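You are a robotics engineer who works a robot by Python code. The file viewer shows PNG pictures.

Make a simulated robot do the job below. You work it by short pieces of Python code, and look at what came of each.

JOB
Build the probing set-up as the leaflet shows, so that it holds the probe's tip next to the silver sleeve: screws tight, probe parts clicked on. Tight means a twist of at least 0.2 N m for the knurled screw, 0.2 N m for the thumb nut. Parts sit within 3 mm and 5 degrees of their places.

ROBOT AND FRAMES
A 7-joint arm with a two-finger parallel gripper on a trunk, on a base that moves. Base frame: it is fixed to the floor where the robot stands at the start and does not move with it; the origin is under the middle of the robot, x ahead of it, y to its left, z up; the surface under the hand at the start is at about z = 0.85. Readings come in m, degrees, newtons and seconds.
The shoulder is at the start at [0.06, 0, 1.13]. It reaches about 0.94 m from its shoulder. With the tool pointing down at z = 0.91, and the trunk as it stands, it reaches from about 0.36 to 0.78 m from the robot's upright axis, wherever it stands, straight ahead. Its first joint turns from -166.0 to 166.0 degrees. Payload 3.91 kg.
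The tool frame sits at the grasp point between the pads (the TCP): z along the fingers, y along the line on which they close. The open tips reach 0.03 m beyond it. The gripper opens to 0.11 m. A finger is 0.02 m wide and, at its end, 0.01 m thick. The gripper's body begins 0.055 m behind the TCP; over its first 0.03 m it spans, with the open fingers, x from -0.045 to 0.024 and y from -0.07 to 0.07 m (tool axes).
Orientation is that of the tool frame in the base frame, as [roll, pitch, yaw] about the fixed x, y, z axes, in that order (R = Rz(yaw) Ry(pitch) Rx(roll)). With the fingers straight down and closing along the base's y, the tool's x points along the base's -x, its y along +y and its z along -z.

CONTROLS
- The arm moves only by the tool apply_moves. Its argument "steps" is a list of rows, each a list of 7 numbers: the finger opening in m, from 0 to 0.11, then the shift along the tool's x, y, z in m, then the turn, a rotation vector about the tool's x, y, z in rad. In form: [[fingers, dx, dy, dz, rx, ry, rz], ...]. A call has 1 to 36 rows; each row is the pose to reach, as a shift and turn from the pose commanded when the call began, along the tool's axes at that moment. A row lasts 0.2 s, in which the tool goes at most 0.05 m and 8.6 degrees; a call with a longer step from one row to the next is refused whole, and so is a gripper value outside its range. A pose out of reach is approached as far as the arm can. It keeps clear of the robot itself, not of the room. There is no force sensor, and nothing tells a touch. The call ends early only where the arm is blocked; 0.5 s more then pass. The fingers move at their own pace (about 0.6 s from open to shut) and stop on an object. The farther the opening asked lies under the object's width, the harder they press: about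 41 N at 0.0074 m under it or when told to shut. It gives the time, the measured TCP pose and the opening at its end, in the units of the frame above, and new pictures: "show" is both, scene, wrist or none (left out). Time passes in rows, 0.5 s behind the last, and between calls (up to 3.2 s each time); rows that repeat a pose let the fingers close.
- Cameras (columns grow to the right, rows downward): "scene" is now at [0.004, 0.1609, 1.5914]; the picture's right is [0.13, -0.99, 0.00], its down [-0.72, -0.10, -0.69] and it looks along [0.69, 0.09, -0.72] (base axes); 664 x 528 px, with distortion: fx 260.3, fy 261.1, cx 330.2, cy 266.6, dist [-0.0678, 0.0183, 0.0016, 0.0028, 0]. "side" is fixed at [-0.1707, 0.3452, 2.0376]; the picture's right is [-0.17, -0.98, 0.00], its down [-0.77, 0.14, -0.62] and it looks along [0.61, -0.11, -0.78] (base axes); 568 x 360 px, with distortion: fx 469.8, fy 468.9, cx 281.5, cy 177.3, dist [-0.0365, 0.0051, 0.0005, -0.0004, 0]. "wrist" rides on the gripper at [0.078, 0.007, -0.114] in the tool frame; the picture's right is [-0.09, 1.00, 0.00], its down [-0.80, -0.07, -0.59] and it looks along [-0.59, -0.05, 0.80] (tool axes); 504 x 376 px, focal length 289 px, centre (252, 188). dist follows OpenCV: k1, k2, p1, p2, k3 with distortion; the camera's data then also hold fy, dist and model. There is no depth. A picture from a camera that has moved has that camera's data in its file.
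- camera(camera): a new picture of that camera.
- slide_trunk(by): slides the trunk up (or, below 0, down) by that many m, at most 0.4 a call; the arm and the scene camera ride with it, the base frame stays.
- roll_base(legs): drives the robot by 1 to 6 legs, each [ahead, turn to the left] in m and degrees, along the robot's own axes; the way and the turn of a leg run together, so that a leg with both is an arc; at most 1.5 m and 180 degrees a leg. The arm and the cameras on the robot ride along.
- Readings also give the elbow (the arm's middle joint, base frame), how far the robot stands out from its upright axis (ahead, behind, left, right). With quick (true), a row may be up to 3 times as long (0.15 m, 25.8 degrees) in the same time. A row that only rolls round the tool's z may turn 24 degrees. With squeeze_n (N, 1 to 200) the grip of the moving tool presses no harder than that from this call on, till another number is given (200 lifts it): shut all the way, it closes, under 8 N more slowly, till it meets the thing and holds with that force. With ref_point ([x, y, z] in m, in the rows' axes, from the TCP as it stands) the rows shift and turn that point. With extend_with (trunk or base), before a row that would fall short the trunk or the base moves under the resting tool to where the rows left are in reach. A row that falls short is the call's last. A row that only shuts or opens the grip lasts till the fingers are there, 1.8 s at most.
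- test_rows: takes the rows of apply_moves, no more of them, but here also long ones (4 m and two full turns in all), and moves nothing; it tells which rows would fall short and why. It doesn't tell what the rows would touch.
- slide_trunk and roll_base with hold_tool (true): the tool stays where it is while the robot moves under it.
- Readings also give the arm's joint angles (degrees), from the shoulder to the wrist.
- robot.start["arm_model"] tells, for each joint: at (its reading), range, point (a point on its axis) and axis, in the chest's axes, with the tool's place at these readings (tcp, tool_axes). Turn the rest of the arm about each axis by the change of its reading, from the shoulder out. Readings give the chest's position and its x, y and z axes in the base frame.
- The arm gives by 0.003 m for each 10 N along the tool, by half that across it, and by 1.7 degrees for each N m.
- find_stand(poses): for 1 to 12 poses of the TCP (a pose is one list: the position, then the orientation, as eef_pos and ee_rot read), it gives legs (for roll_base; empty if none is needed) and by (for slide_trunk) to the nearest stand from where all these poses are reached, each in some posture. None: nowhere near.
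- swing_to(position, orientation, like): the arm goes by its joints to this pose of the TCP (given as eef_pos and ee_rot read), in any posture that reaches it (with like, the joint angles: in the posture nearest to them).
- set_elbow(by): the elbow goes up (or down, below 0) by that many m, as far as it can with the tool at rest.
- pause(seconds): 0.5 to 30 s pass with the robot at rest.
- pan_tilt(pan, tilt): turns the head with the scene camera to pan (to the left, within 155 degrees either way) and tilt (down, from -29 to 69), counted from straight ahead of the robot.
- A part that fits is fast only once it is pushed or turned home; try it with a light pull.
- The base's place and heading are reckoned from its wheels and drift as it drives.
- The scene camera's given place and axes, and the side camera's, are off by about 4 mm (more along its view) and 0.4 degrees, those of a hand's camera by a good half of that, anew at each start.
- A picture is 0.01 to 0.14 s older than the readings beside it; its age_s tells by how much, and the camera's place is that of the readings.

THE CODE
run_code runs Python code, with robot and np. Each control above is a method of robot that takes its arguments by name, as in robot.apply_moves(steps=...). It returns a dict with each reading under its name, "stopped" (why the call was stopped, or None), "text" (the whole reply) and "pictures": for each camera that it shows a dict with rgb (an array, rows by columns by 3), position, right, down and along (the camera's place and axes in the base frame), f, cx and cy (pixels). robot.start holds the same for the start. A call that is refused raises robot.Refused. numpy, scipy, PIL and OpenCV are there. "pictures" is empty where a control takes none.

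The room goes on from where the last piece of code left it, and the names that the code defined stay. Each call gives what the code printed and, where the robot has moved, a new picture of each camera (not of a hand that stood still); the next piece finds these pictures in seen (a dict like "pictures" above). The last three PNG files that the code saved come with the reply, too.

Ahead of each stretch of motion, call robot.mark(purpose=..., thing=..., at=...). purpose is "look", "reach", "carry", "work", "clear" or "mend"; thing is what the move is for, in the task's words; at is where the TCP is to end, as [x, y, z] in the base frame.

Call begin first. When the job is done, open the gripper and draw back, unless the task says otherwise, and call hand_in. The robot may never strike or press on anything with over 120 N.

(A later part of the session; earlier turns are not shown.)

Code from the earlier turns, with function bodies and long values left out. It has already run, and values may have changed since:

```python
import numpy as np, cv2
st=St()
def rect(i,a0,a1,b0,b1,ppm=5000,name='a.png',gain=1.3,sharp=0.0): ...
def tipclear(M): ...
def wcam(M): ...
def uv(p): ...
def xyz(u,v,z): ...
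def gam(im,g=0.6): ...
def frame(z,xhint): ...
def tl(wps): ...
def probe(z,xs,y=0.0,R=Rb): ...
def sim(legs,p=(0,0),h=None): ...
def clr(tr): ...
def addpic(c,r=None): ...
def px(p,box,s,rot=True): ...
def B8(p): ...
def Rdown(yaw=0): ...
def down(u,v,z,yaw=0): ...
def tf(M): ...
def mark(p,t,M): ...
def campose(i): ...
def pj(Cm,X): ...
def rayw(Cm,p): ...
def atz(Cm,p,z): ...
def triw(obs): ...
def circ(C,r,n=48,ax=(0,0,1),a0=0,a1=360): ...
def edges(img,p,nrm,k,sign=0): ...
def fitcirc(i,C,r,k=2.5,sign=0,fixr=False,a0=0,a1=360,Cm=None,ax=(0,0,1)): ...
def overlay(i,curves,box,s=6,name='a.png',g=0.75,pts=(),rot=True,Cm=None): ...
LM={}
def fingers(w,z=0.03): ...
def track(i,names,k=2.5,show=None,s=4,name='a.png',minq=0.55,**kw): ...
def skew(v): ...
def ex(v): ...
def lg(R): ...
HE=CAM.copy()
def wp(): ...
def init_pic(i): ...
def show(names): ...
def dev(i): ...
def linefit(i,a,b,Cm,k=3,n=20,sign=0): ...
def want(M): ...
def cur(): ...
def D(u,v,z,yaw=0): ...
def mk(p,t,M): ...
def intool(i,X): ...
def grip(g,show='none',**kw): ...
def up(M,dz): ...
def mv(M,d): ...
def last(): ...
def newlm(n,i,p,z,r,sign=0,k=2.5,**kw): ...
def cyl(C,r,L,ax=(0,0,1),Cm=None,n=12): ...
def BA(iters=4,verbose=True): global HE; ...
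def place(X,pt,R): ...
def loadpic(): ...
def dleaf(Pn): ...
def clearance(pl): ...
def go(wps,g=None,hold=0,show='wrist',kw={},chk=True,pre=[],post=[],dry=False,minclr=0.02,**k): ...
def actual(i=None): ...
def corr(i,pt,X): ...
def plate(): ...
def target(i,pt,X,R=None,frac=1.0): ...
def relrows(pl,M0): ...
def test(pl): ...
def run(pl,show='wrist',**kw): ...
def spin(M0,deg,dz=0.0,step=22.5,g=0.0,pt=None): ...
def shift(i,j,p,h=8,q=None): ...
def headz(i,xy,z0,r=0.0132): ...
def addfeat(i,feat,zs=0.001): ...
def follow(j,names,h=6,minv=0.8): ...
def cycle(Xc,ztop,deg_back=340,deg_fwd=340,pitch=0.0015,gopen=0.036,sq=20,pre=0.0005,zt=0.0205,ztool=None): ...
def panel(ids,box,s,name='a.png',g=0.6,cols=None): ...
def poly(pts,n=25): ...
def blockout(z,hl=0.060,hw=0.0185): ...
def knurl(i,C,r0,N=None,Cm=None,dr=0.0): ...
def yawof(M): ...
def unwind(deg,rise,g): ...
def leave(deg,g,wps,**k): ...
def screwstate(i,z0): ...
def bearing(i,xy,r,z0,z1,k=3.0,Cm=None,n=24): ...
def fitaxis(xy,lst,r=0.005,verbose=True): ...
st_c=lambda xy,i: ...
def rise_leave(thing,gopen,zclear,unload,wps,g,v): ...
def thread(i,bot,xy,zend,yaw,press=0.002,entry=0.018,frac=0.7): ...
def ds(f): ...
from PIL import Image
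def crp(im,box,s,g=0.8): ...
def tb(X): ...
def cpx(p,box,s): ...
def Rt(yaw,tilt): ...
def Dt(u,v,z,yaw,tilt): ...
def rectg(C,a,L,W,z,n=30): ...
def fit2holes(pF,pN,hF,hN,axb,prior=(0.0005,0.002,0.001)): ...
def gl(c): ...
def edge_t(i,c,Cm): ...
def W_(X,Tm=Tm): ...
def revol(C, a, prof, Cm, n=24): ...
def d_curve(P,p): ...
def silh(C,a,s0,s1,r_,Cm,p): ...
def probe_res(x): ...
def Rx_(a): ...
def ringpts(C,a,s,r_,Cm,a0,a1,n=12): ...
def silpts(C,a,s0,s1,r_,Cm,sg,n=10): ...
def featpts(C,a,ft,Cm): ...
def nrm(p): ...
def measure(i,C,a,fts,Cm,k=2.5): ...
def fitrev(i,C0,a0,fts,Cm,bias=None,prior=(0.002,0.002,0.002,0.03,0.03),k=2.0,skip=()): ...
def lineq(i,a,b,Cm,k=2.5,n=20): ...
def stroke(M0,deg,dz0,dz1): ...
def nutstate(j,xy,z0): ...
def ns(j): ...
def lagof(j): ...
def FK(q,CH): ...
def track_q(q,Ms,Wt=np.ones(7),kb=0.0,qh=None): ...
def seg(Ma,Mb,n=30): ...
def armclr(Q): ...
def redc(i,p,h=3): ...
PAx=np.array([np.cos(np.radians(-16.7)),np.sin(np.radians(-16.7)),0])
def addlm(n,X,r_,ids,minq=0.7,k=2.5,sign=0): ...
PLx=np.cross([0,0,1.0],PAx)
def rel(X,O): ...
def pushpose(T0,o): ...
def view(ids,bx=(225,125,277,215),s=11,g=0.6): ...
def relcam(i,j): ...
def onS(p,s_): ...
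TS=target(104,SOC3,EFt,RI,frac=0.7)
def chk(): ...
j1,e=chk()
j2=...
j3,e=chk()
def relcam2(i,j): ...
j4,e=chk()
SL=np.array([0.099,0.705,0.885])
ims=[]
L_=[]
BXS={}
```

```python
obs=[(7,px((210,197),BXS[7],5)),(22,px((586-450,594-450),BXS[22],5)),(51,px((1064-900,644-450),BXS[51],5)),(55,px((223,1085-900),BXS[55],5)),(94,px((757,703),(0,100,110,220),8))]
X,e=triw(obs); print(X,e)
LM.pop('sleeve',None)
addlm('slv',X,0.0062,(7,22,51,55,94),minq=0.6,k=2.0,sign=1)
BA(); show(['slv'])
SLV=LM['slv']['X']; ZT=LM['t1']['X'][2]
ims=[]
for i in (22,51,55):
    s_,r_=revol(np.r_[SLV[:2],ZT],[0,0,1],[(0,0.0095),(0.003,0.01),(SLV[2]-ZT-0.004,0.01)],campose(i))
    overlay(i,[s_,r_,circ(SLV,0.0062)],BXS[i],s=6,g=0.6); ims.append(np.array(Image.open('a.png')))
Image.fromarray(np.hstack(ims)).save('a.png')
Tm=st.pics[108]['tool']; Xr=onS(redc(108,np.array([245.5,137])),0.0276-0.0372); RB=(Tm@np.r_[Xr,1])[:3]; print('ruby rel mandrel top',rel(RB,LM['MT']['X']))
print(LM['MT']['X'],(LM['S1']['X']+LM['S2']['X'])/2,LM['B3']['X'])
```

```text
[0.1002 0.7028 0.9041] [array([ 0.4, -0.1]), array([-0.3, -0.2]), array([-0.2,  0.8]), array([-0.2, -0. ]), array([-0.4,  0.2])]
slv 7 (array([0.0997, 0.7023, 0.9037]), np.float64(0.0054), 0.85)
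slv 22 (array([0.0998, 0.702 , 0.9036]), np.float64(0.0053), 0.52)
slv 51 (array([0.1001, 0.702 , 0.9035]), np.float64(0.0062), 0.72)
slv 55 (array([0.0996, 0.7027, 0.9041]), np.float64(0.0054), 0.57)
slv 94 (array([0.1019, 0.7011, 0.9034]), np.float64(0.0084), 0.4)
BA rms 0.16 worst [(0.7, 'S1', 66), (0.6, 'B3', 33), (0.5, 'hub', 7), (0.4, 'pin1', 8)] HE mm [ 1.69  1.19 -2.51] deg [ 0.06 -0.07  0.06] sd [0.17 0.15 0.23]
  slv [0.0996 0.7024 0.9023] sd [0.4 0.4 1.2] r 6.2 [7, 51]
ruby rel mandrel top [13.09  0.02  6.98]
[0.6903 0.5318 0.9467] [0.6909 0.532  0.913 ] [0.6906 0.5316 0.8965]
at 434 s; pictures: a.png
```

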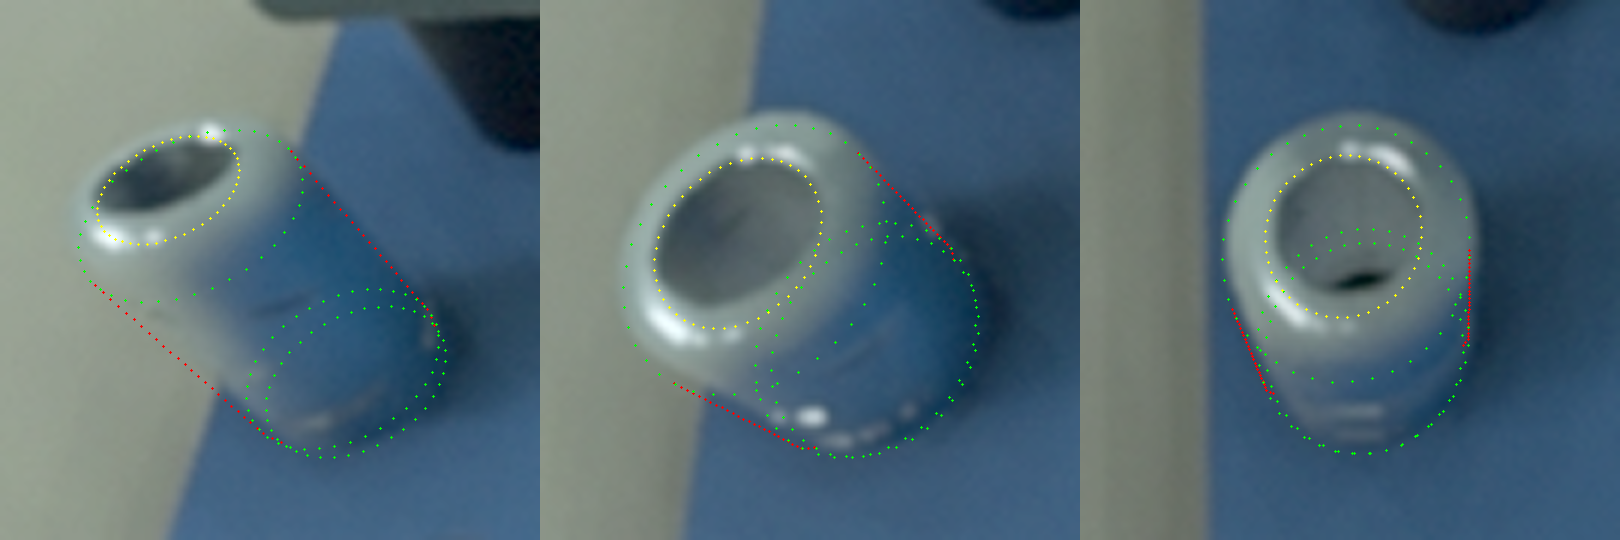

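```python
LM['slv']['obs']={i:p for i,p in obs}; LM['slv']['w']=2.0; LM['slv']['X']=X.copy(); LM['slv']['r']=0.0056; BA(); show(['slv'])
SLV=LM['slv']['X']
G=D(SLV[0],SLV[1],SLV[2]+0.010,-89.5)
M=mv(TS,0.0009*PAx)
wps=[up(M,0.05),Dt(0.55,0.68,1.04,-100,12),D(0.25,0.725,1.0,-89.5),up(G,0.05),G]
pl=go(wps,g=0.032,v=[0.02,0.045,0.048,0.045,0.017],w=8.3,blend=1.5,dry=True)
Q=track_q(np.array(st.last['joint angles']),[M_ for g_,M_ in pl]); ac=armclr(Q).min(0)[:2]; print(ac,Q[-1].round())
assert ac.min()>0.115
mk('clear','stylus',up(M,0.05))
r=go([],pre=[(0.0,M),(0.028,M)],show='none')
mk('reach','silver sleeve',G)
r=go(wps,g=0.032,v=[0.02,0.045,0.048,0.045,0.017],w=8.3,blend=1.5)
i=last(); print(i)
track(i,['t1','t2','pg1'],k=3,minq=0.7); BA(); dev(i); print(intool(i,SLV))
s_,r_=revol(np.r_[SLV[:2],ZT],[0,0,1],[(0,0.0095),(0.003,0.01),(SLV[2]-ZT-0.004,0.01)],campose(i))
overlay(i,[s_,r_,circ(SLV,0.0058)],(190,90,310,210),s=9,g=0.6)
```

```text
BA rms 0.16 worst [(0.7, 'S1', 66), (0.6, 'B3', 33), (0.6, 'slv', 51), (0.5, 'pin1', 8)] HE mm [ 1.67  1.2  -2.52] deg [ 0.06 -0.07  0.05] sd [0.17 0.15 0.23]
  slv [0.1001 0.7028 0.904 ] sd [0.2 0.2 0.4] r 5.6 [7, 22, 51, 55, 94]
22 rows (0.077, 0.108) every row is in reach
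[0.205  0.1294] [-32.  43. -24. 118.  38.  27.  67.]
2 rows, clearance (0.093, 0.276)
t 434.4 uvz [0.7122 0.5265 0.969 ] grip 0.0275 err mm [ 0.5  0.9 -0.5] deg [0.2  0.01 0.22] q [21.3, 53.2, -44.2, 105.5, 22.9, 11.2, 37.8] chest 1.1641
22 rows, clearance (0.077, 0.108)
t 439.2 uvz [0.1004 0.7031 0.9145] grip 0.0326 err mm [0.3 0.3 0.5] deg [ 0.1  -0.1  -0.21] q [-33.2, 42.9, -24.6, 118.3, 38.8, 26.8, 67.0] chest 1.1639
  pic 109 wrist
109
t1 d [ 0.99 -1.04] r 5.69 q 0.42 REJ
t2 d [ 0.01 -0.51] r 5.31 q 0.83 
pg1 d [-0.63 -0.84] r 5.56 q 0.93 
BA rms 0.16 worst [(0.7, 'S1', 66), (0.6, 'B3', 33), (0.6, 'slv', 51), (0.5, 'pin1', 8)] HE mm [ 1.66  1.2  -2.52] deg [ 0.06 -0.06  0.05] sd [0.17 0.15 0.22]
 pic 109 tool [0.1004 0.703  0.9141] dev mm [0.29 0.2  0.1 ] deg [ 0.07 -0.07 -0.21]
[ 0.0003 -0.0002  0.0101]
at 439 s; pictures: scene, wrist, side, a.png
```

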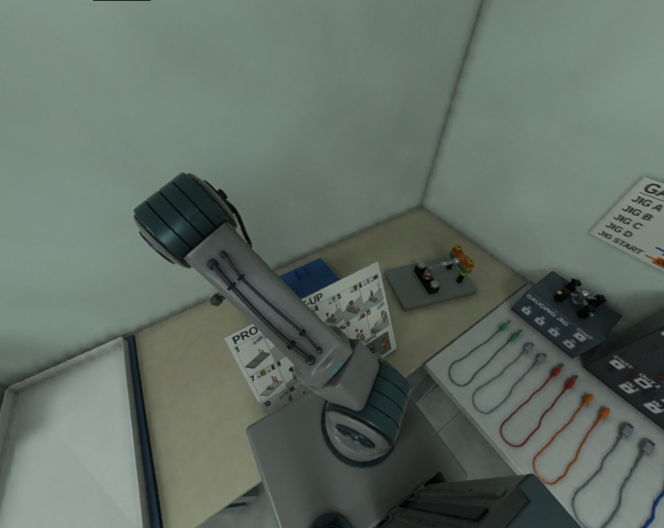

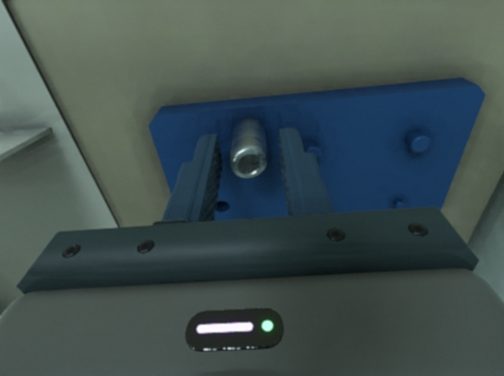

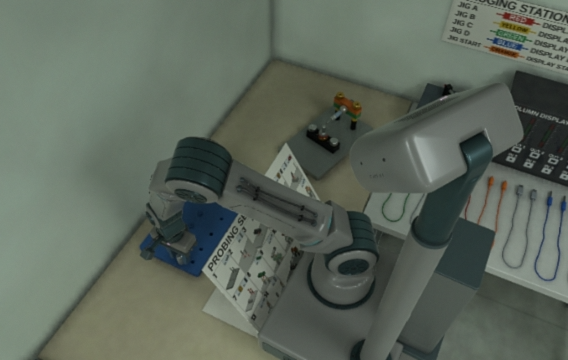

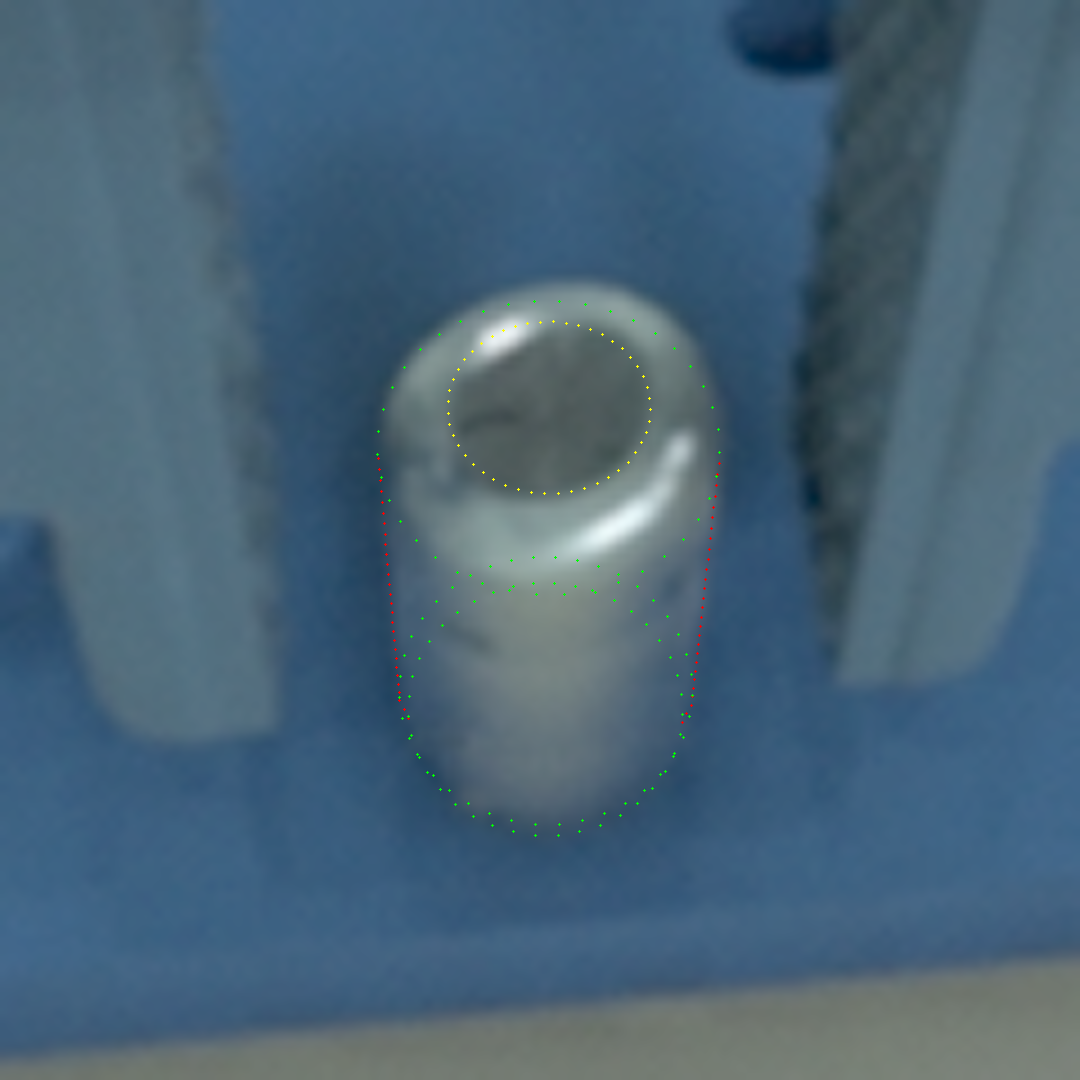

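```python
M=target(109,np.array([0,0,0.010]),SLV,Rdown(-89.5),frac=0.8)
MP=(LM['MT']['X'][:2]+LM['B3']['X'][:2])/2
H=D(MP[0],MP[1],1.021,-106.7)
mk('carry','silver sleeve',up(H,-0.045))
wps=[up(M,0.055),D(0.25,0.725,1.02,-92),D(0.52,0.69,1.05,-100),up(H,0.018),H]
pl=go(wps,v=[0.02,0.045,0.048,0.04,0.015],w=8.3,blend=1.5,dry=True)
Q=track_q(np.array(st.last['joint angles']),[M_ for g_,M_ in pl]); ac=armclr(Q).min(0)[:2]; print(ac,Q[-1].round())
assert ac.min()>0.115
r=go([],pre=[(0.025,M),(0.0,M)],show='wrist')
i0=last(); dev(i0)
r=go(wps,v=[0.02,0.045,0.048,0.04,0.015],w=8.3,blend=1.5)
i=last(); print(i)
track(i,['S1','S2','NF'],k=3,minq=0.6); BA(); dev(i)
Tm=st.pics[i]['tool']; Cm=campose(i)
botS=np.array([0,0,0.0488])
s_,r_=revol((Tm@np.r_[botS,1])[:3],-Tm[:3,2],[(0,0.0095),(0.003,0.01),(0.035,0.01)],Cm)
overlay(i,[s_,r_,circ(LM['MT']['X'],0.006),circ(np.r_[MP,0.9275],0.006),circ(np.r_[MP,0.9125],0.0148),circ(LM['S1']['X'],0.0133),circ(LM['S2']['X'],0.0133)],(160,40,340,210),s=7,g=0.6)
```

```text
21 rows (0.083, 0.107) every row is in reach
[0.2344 0.139 ] [ 36.  47. -38.  90.  33.  55.  20.]
2 rows, clearance (0.094, 0.127)
t 439.9 uvz [0.1    0.7031 0.9145] grip 0.0184 err mm [0.2 0.5 0.6] deg [ 0.16 -0.15  0.22] q [-33.1, 42.9, -24.4, 118.3, 38.6, 26.7, 66.6] chest 1.1639
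  pic 110 wrist
 pic 110 tool [0.1    0.7028 0.9142] dev mm [0.17 0.18 0.23] deg [ 0.07 -0.08  0.08]
21 rows, clearance (0.083, 0.107)
t 444.4 uvz [0.6906 0.5315 1.0212] grip 0.0184 err mm [ 0.2 -0.3  0.2] deg [-0.37 -0.2  -0.01] q [35.8, 47.2, -38.6, 89.8, 33.7, 55.0, 19.8] chest 1.1641
  pic 111 wrist
111
S1 d [ 0.06 -0.25] r 13.47 q 0.95 
S2 d [ 0.   -0.23] r 13.58 q 0.67 
NF d [ 0.05 -0.62] r 12.13 q 0.4 REJ
BA rms 0.16 worst [(0.7, 'S1', 66), (0.6, 'B3', 33), (0.6, 'slv', 51), (0.5, 'pin1', 8)] HE mm [ 1.66  1.19 -2.52] deg [ 0.06 -0.06  0.05] sd [0.17 0.15 0.22]
 pic 111 tool [0.6906 0.5319 1.0211] dev mm [0.11 0.21 0.12] deg [-0.25 -0.08 -0.05]
at 444 s; pictures: scene, wrist, side, a.png
```

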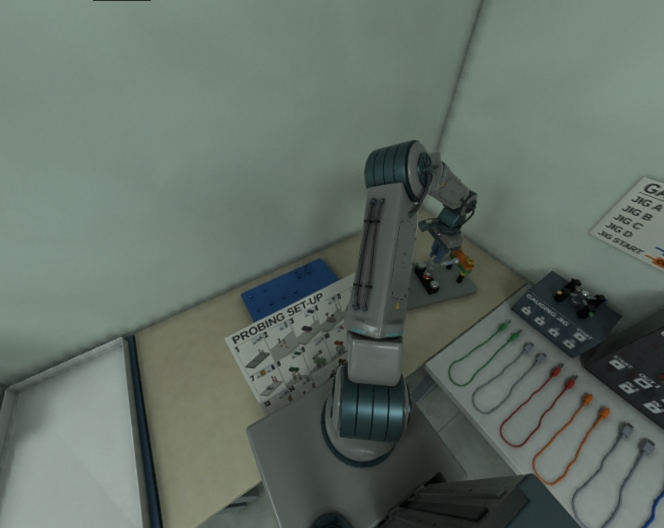

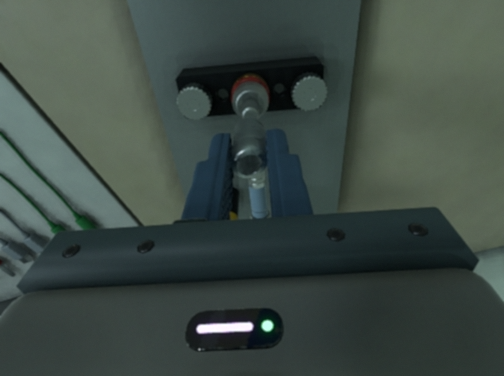

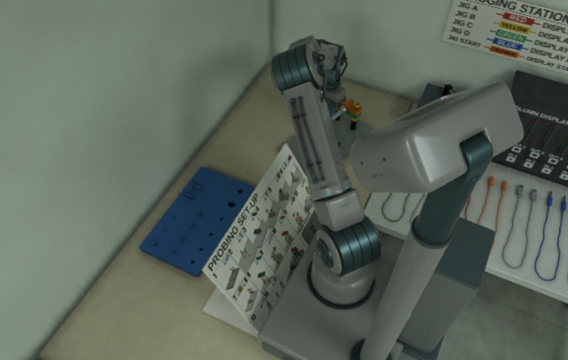

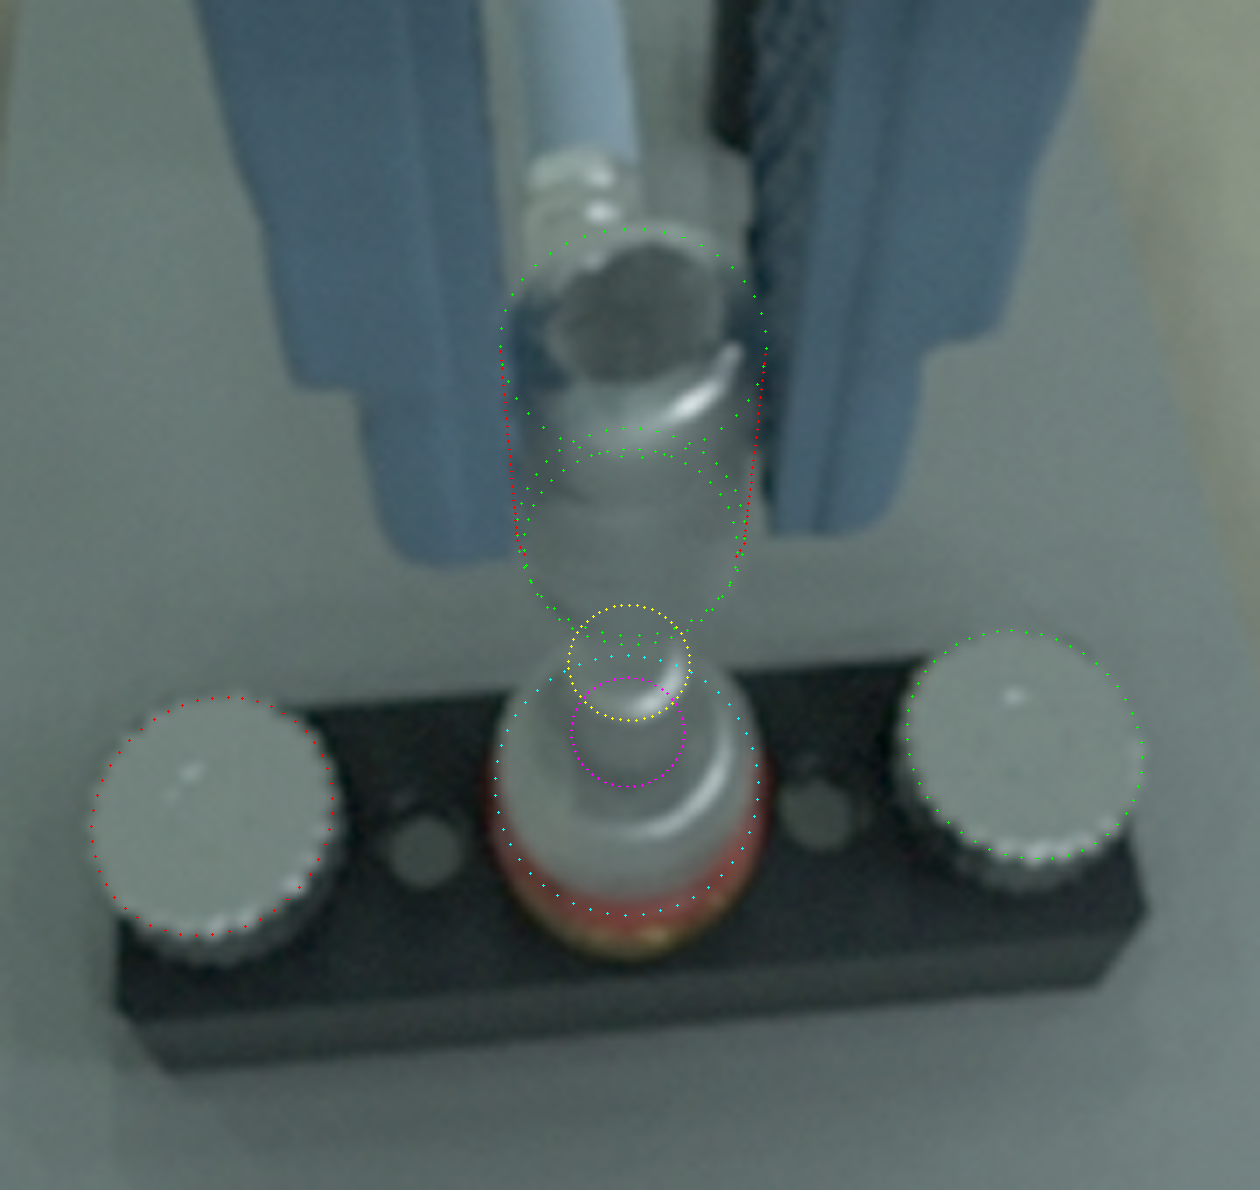

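```python
print(shift(109,110,np.array([249.,160.]),h=10),shift(110,111,np.array([249.,160.]),h=8), pj(HE,np.array([[0,0,0.0102]])),pj(campose(109),SLV[None]))
Tg=target(111,np.array([-0.0001,0,0.0488]),np.r_[MP-0.0001*PAx[:2],0.9275],Rdown(-106.7),frac=0.7)
r=go([up(Tg,0.030),up(Tg,0.012)],v=[0.007,0.004])
j=loadpic(); dev(j)
e=st.pics[j]['tool'][2,3]-cur()[2,3]; print(e)
if e<0.002:
    r=go([up(Tg,-0.002)],v=[0.004])
    j=loadpic()
    track(j,['S1','S2'],k=3,minq=0.6); BA(verbose=False); dev(j)
overlay(j,[],(160,40,340,215),s=7,g=0.6)
print(st.pics[j]['tool'][2,3]-0.0488)
```

```text
(array([249.5, 160.5]), 0.9871516227722168) (array([248.375, 159.875]), 0.9902257323265076) [[249.0047 164.7684]] [[248.4742 164.3948]]
9 rows, clearance (0.15, 0.294)
t 446.4 uvz [0.6908 0.5314 0.9899] grip 0.0184 err mm [ 0.7 -0.3  1.7] deg [-0.06  0.33 -0.14] q [37.2, 49.8, -36.5, 90.3, 35.4, 52.1, 18.5] chest 1.1641
  pic 112 wrist
 pic 112 tool [0.6904 0.5317 0.9896] dev mm [0.26 0.07 1.37] deg [-0.14  0.28 -0.13]
0.001365485359674845
5 rows, clearance (0.15, 0.295)
t 447.6 uvz [0.6908 0.5302 0.9749] grip 0.0184 err mm [ 0.6 -1.4  0.7] deg [-0.06  0.33 -0.14] q [37.7, 51.0, -35.7, 90.4, 36.1, 50.8, 18.0] chest 1.1642
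  pic 113 wrist
S1 d [-1.72 -0.45] r 13.3 q 0.92 
S2 d [-1.04 -0.45] r 13.51 q 0.63 
 pic 113 tool [0.6909 0.5314 0.9756] dev mm [ 0.73 -0.23  1.43] deg [-0.06  0.24 -0.11]
0.9268362820949848
at 448 s; pictures: scene, wrist, side, a.png
```

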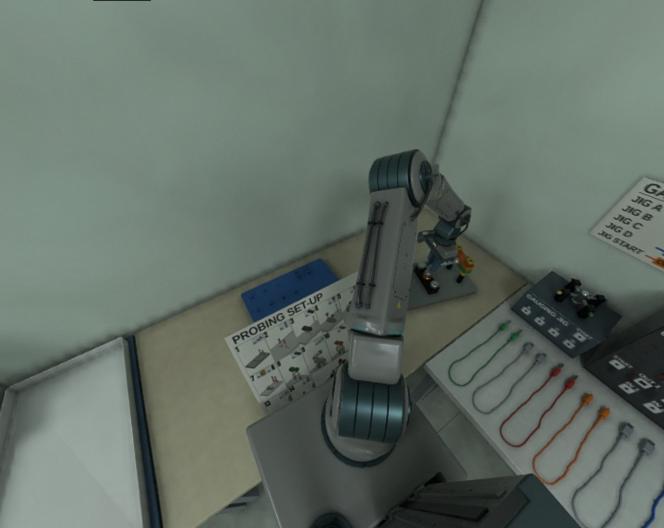

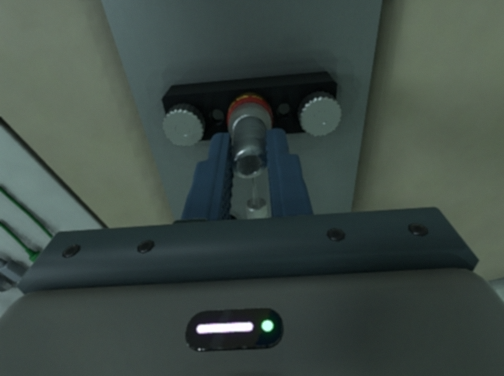

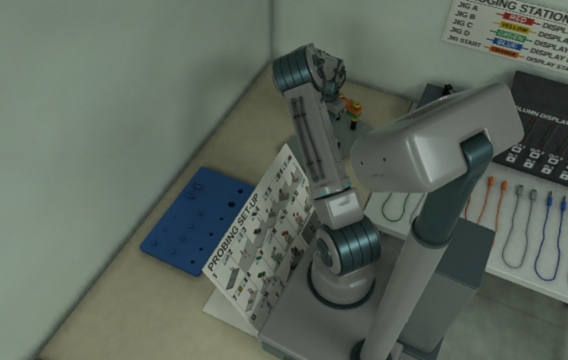

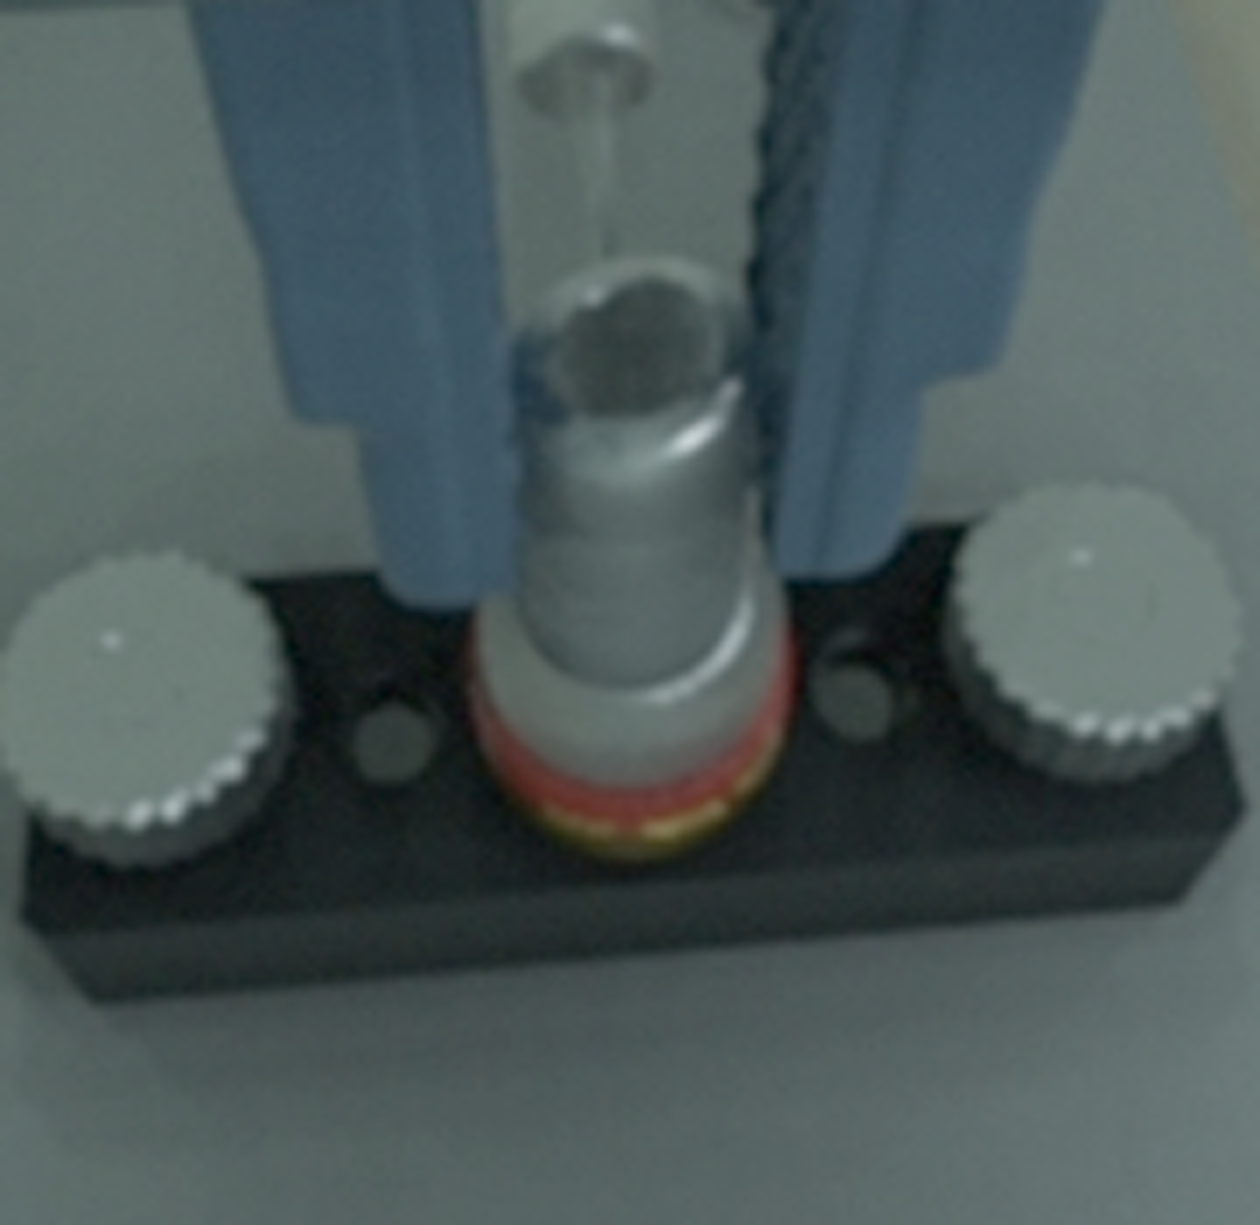

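```python
ims=[]
for i,bx in ((104,(195,30,295,140)),(68,(385,55,485,165))):
    cs=[circ(np.r_[LM['MT']['X'][:2],z],0.006) for z in (0.9467,0.9275,0.9255)]+[circ(np.r_[MP,0.9265],0.0115)]
    overlay(i,cs,bx,s=8,g=0.6); ims.append(np.array(Image.open('a.png')))
Image.fromarray(np.hstack(ims)).save('a.png')
```

```text
at 448 s; pictures: a.png
```

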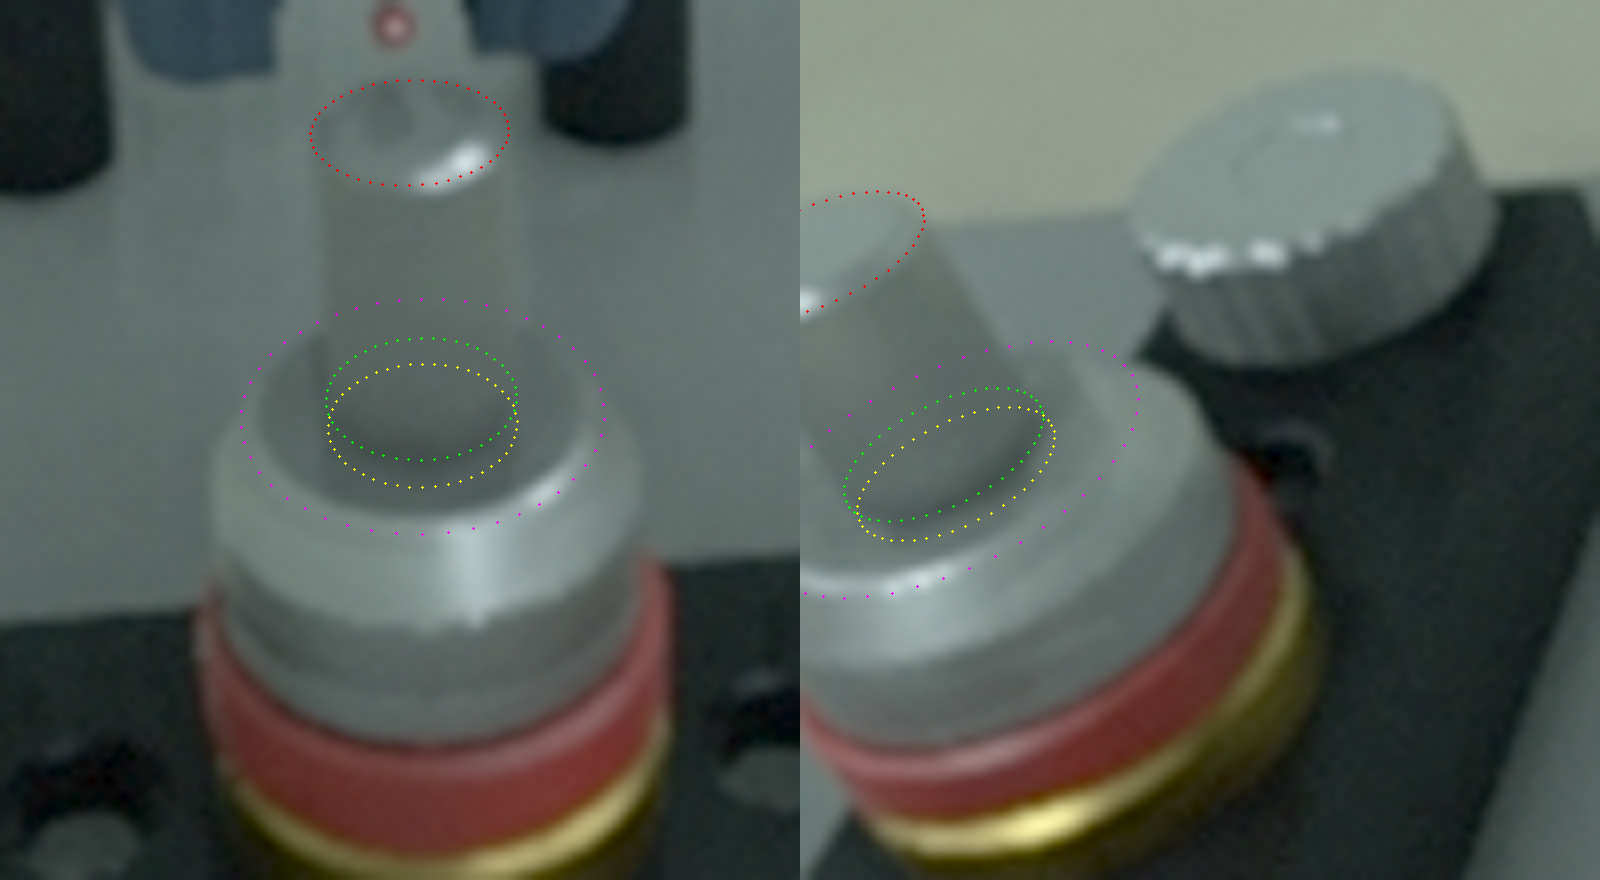

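```python
M=cur()
mk('work','silver sleeve',up(M,-0.0015))
r=go([],pre=[(0.0,up(M,-0.0015)),(0.0,up(M,-0.0015))],show='wrist')
j=loadpic(); track(j,['S1','S2'],k=3,minq=0.6); BA(verbose=False); dev(j); print('sleeve foot',st.pics[j]['tool'][2,3]-0.0488)
Xv=RB+0.035*PAx; Rv=Rt(-16.7,25)
cam=Xv+0.31*(-np.sin(np.radians(46))*PLx+np.cos(np.radians(46))*np.array([0,0,1.0]))
V=place(cam,HE[:3,3],Rv); print(V[:3,3])
Mo=up(M,0.0012)
wps=[up(Mo,0.06),V]
pl=go(wps,g=[0.034,0.09],v=[0.02,0.04],w=8.3,blend=1.5,pre=[(0.0,Mo),(0.032,Mo)],dry=True)
Q=track_q(np.array(st.last['joint angles']),[M_ for g_,M_ in pl]); print(armclr(Q).min(0)[:2],Q[-1].round())
```

```text
2 rows, clearance (0.151, 0.295)
t 448.1 uvz [0.6908 0.5301 0.9749] grip 0.0184 err mm [ 0.7 -1.5  2.2] deg [ 0.04  0.3  -0.14] q [37.7, 51.1, -35.7, 90.3, 36.2, 50.8, 18.0] chest 1.1642
  pic 114 wrist
S1 d [-1.65 -0.49] r 13.27 q 0.88 
S2 d [-1.04 -0.34] r 13.54 q 0.62 
 pic 114 tool [0.6909 0.5313 0.9756] dev mm [ 0.79 -0.32  2.87] deg [ 0.01  0.21 -0.12]
sleeve foot 0.9267774835695959
[0.7148 0.418  1.0966]
18 rows (0.15, 0.295) every row is in reach
[0.2267 0.2035] [ 76.  29.  -7. 101.  38.  46. -93.]
at 448 s; pictures: scene, wrist, side
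```

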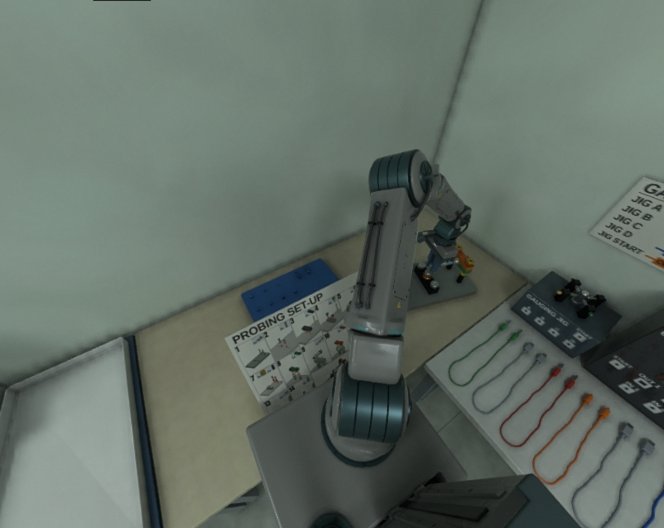

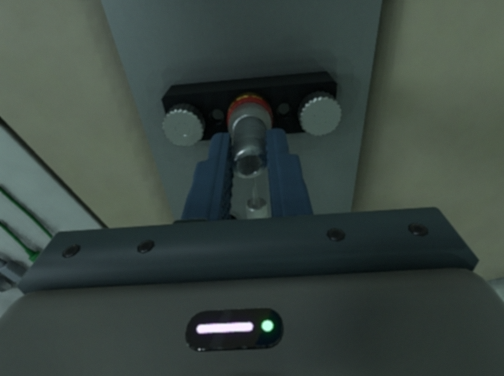

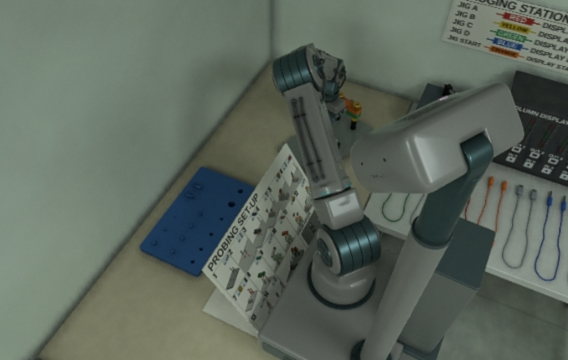

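```python
mk('clear','silver sleeve',V)
r=go(wps,g=[0.034,0.09],v=[0.02,0.04],w=8.3,blend=1.5,pre=[(0.0,Mo),(0.032,Mo)])
i=last(); print(i)
track(i,['S2','NF'],k=3,minq=0.6); BA(verbose=False); dev(i)
overlay(i,[],(130,20,380,190),s=6,g=0.7)
Cm=campose(i); p=pj(Cm,RB[None])[0]; q=redc(i,p,h=2); print('ruby predicted',p,'seen',q)
print(rel(atz(Cm,q,RB[2]),LM['MT']['X']))
```

```text
18 rows, clearance (0.15, 0.295)
t 452.5 uvz [0.7163 0.4174 1.0971] grip 0.0904 err mm [ 1.5 -0.5  0.5] deg [-0.14  0.23  0.07] q [76.9, 29.0, -5.8, 101.0, 37.0, 46.1, -92.0] chest 1.1641
  pic 115 wrist
115
S2 d [0.68 0.38] r 13.79 q 0.88 
NF d [0.58 0.44] r 13.33 q 0.93 
 pic 115 tool [0.7158 0.4173 1.0968] dev mm [ 0.96 -0.69  0.18] deg [-0.08  0.06  0.01]
ruby predicted [295.7706 104.0893] seen [295.651  103.8053]
[13.27 -0.36  6.95]
at 453 s; pictures: scene, wrist, side, a.png
```

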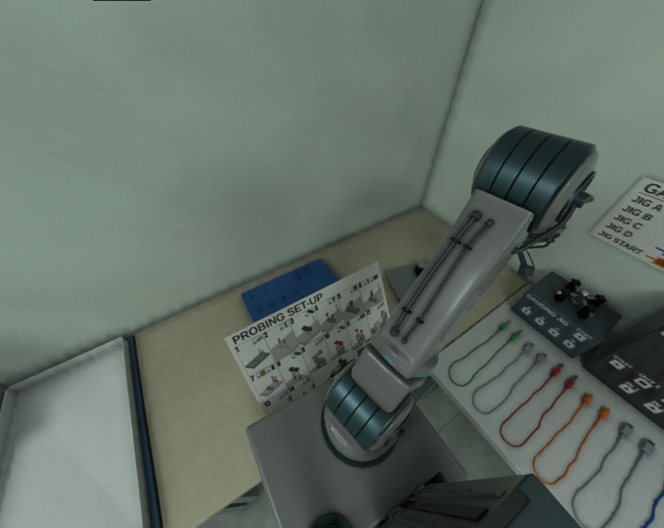

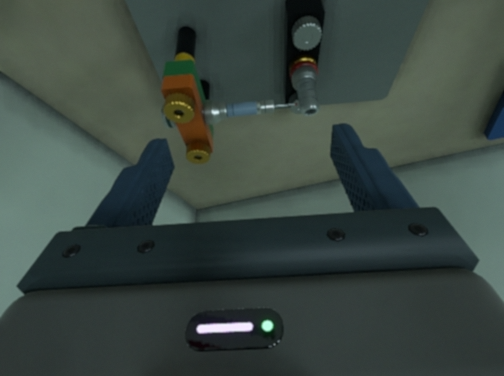

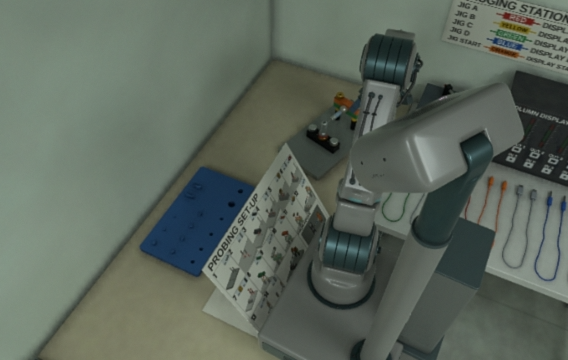

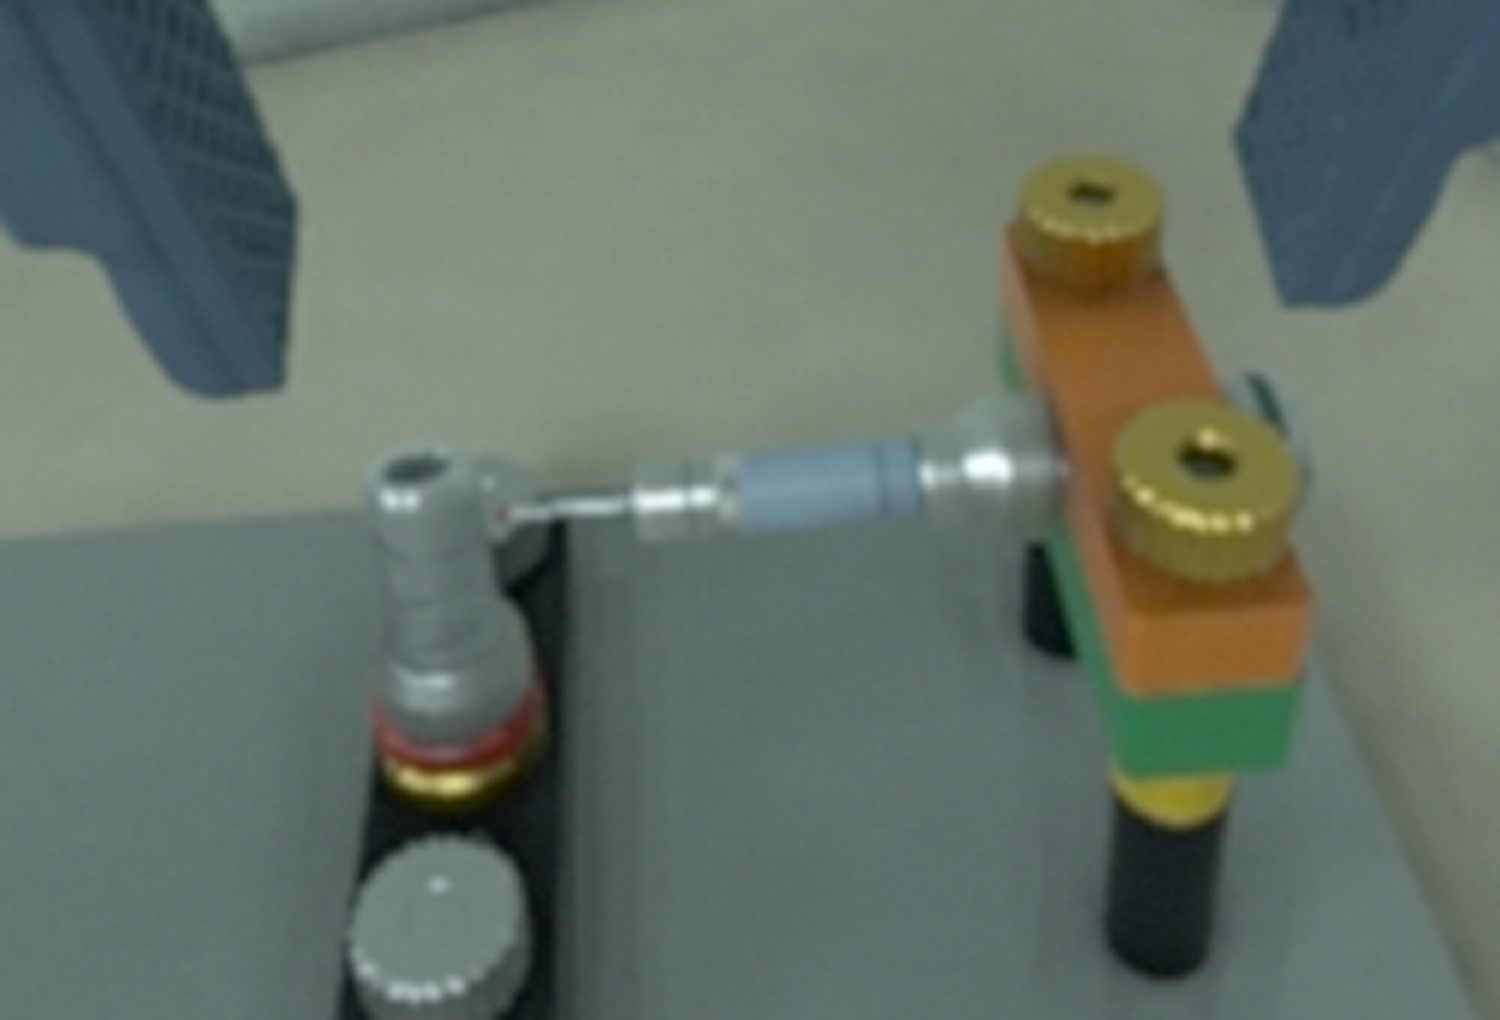

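Request:
hand_in()

```text
Handed in.
```

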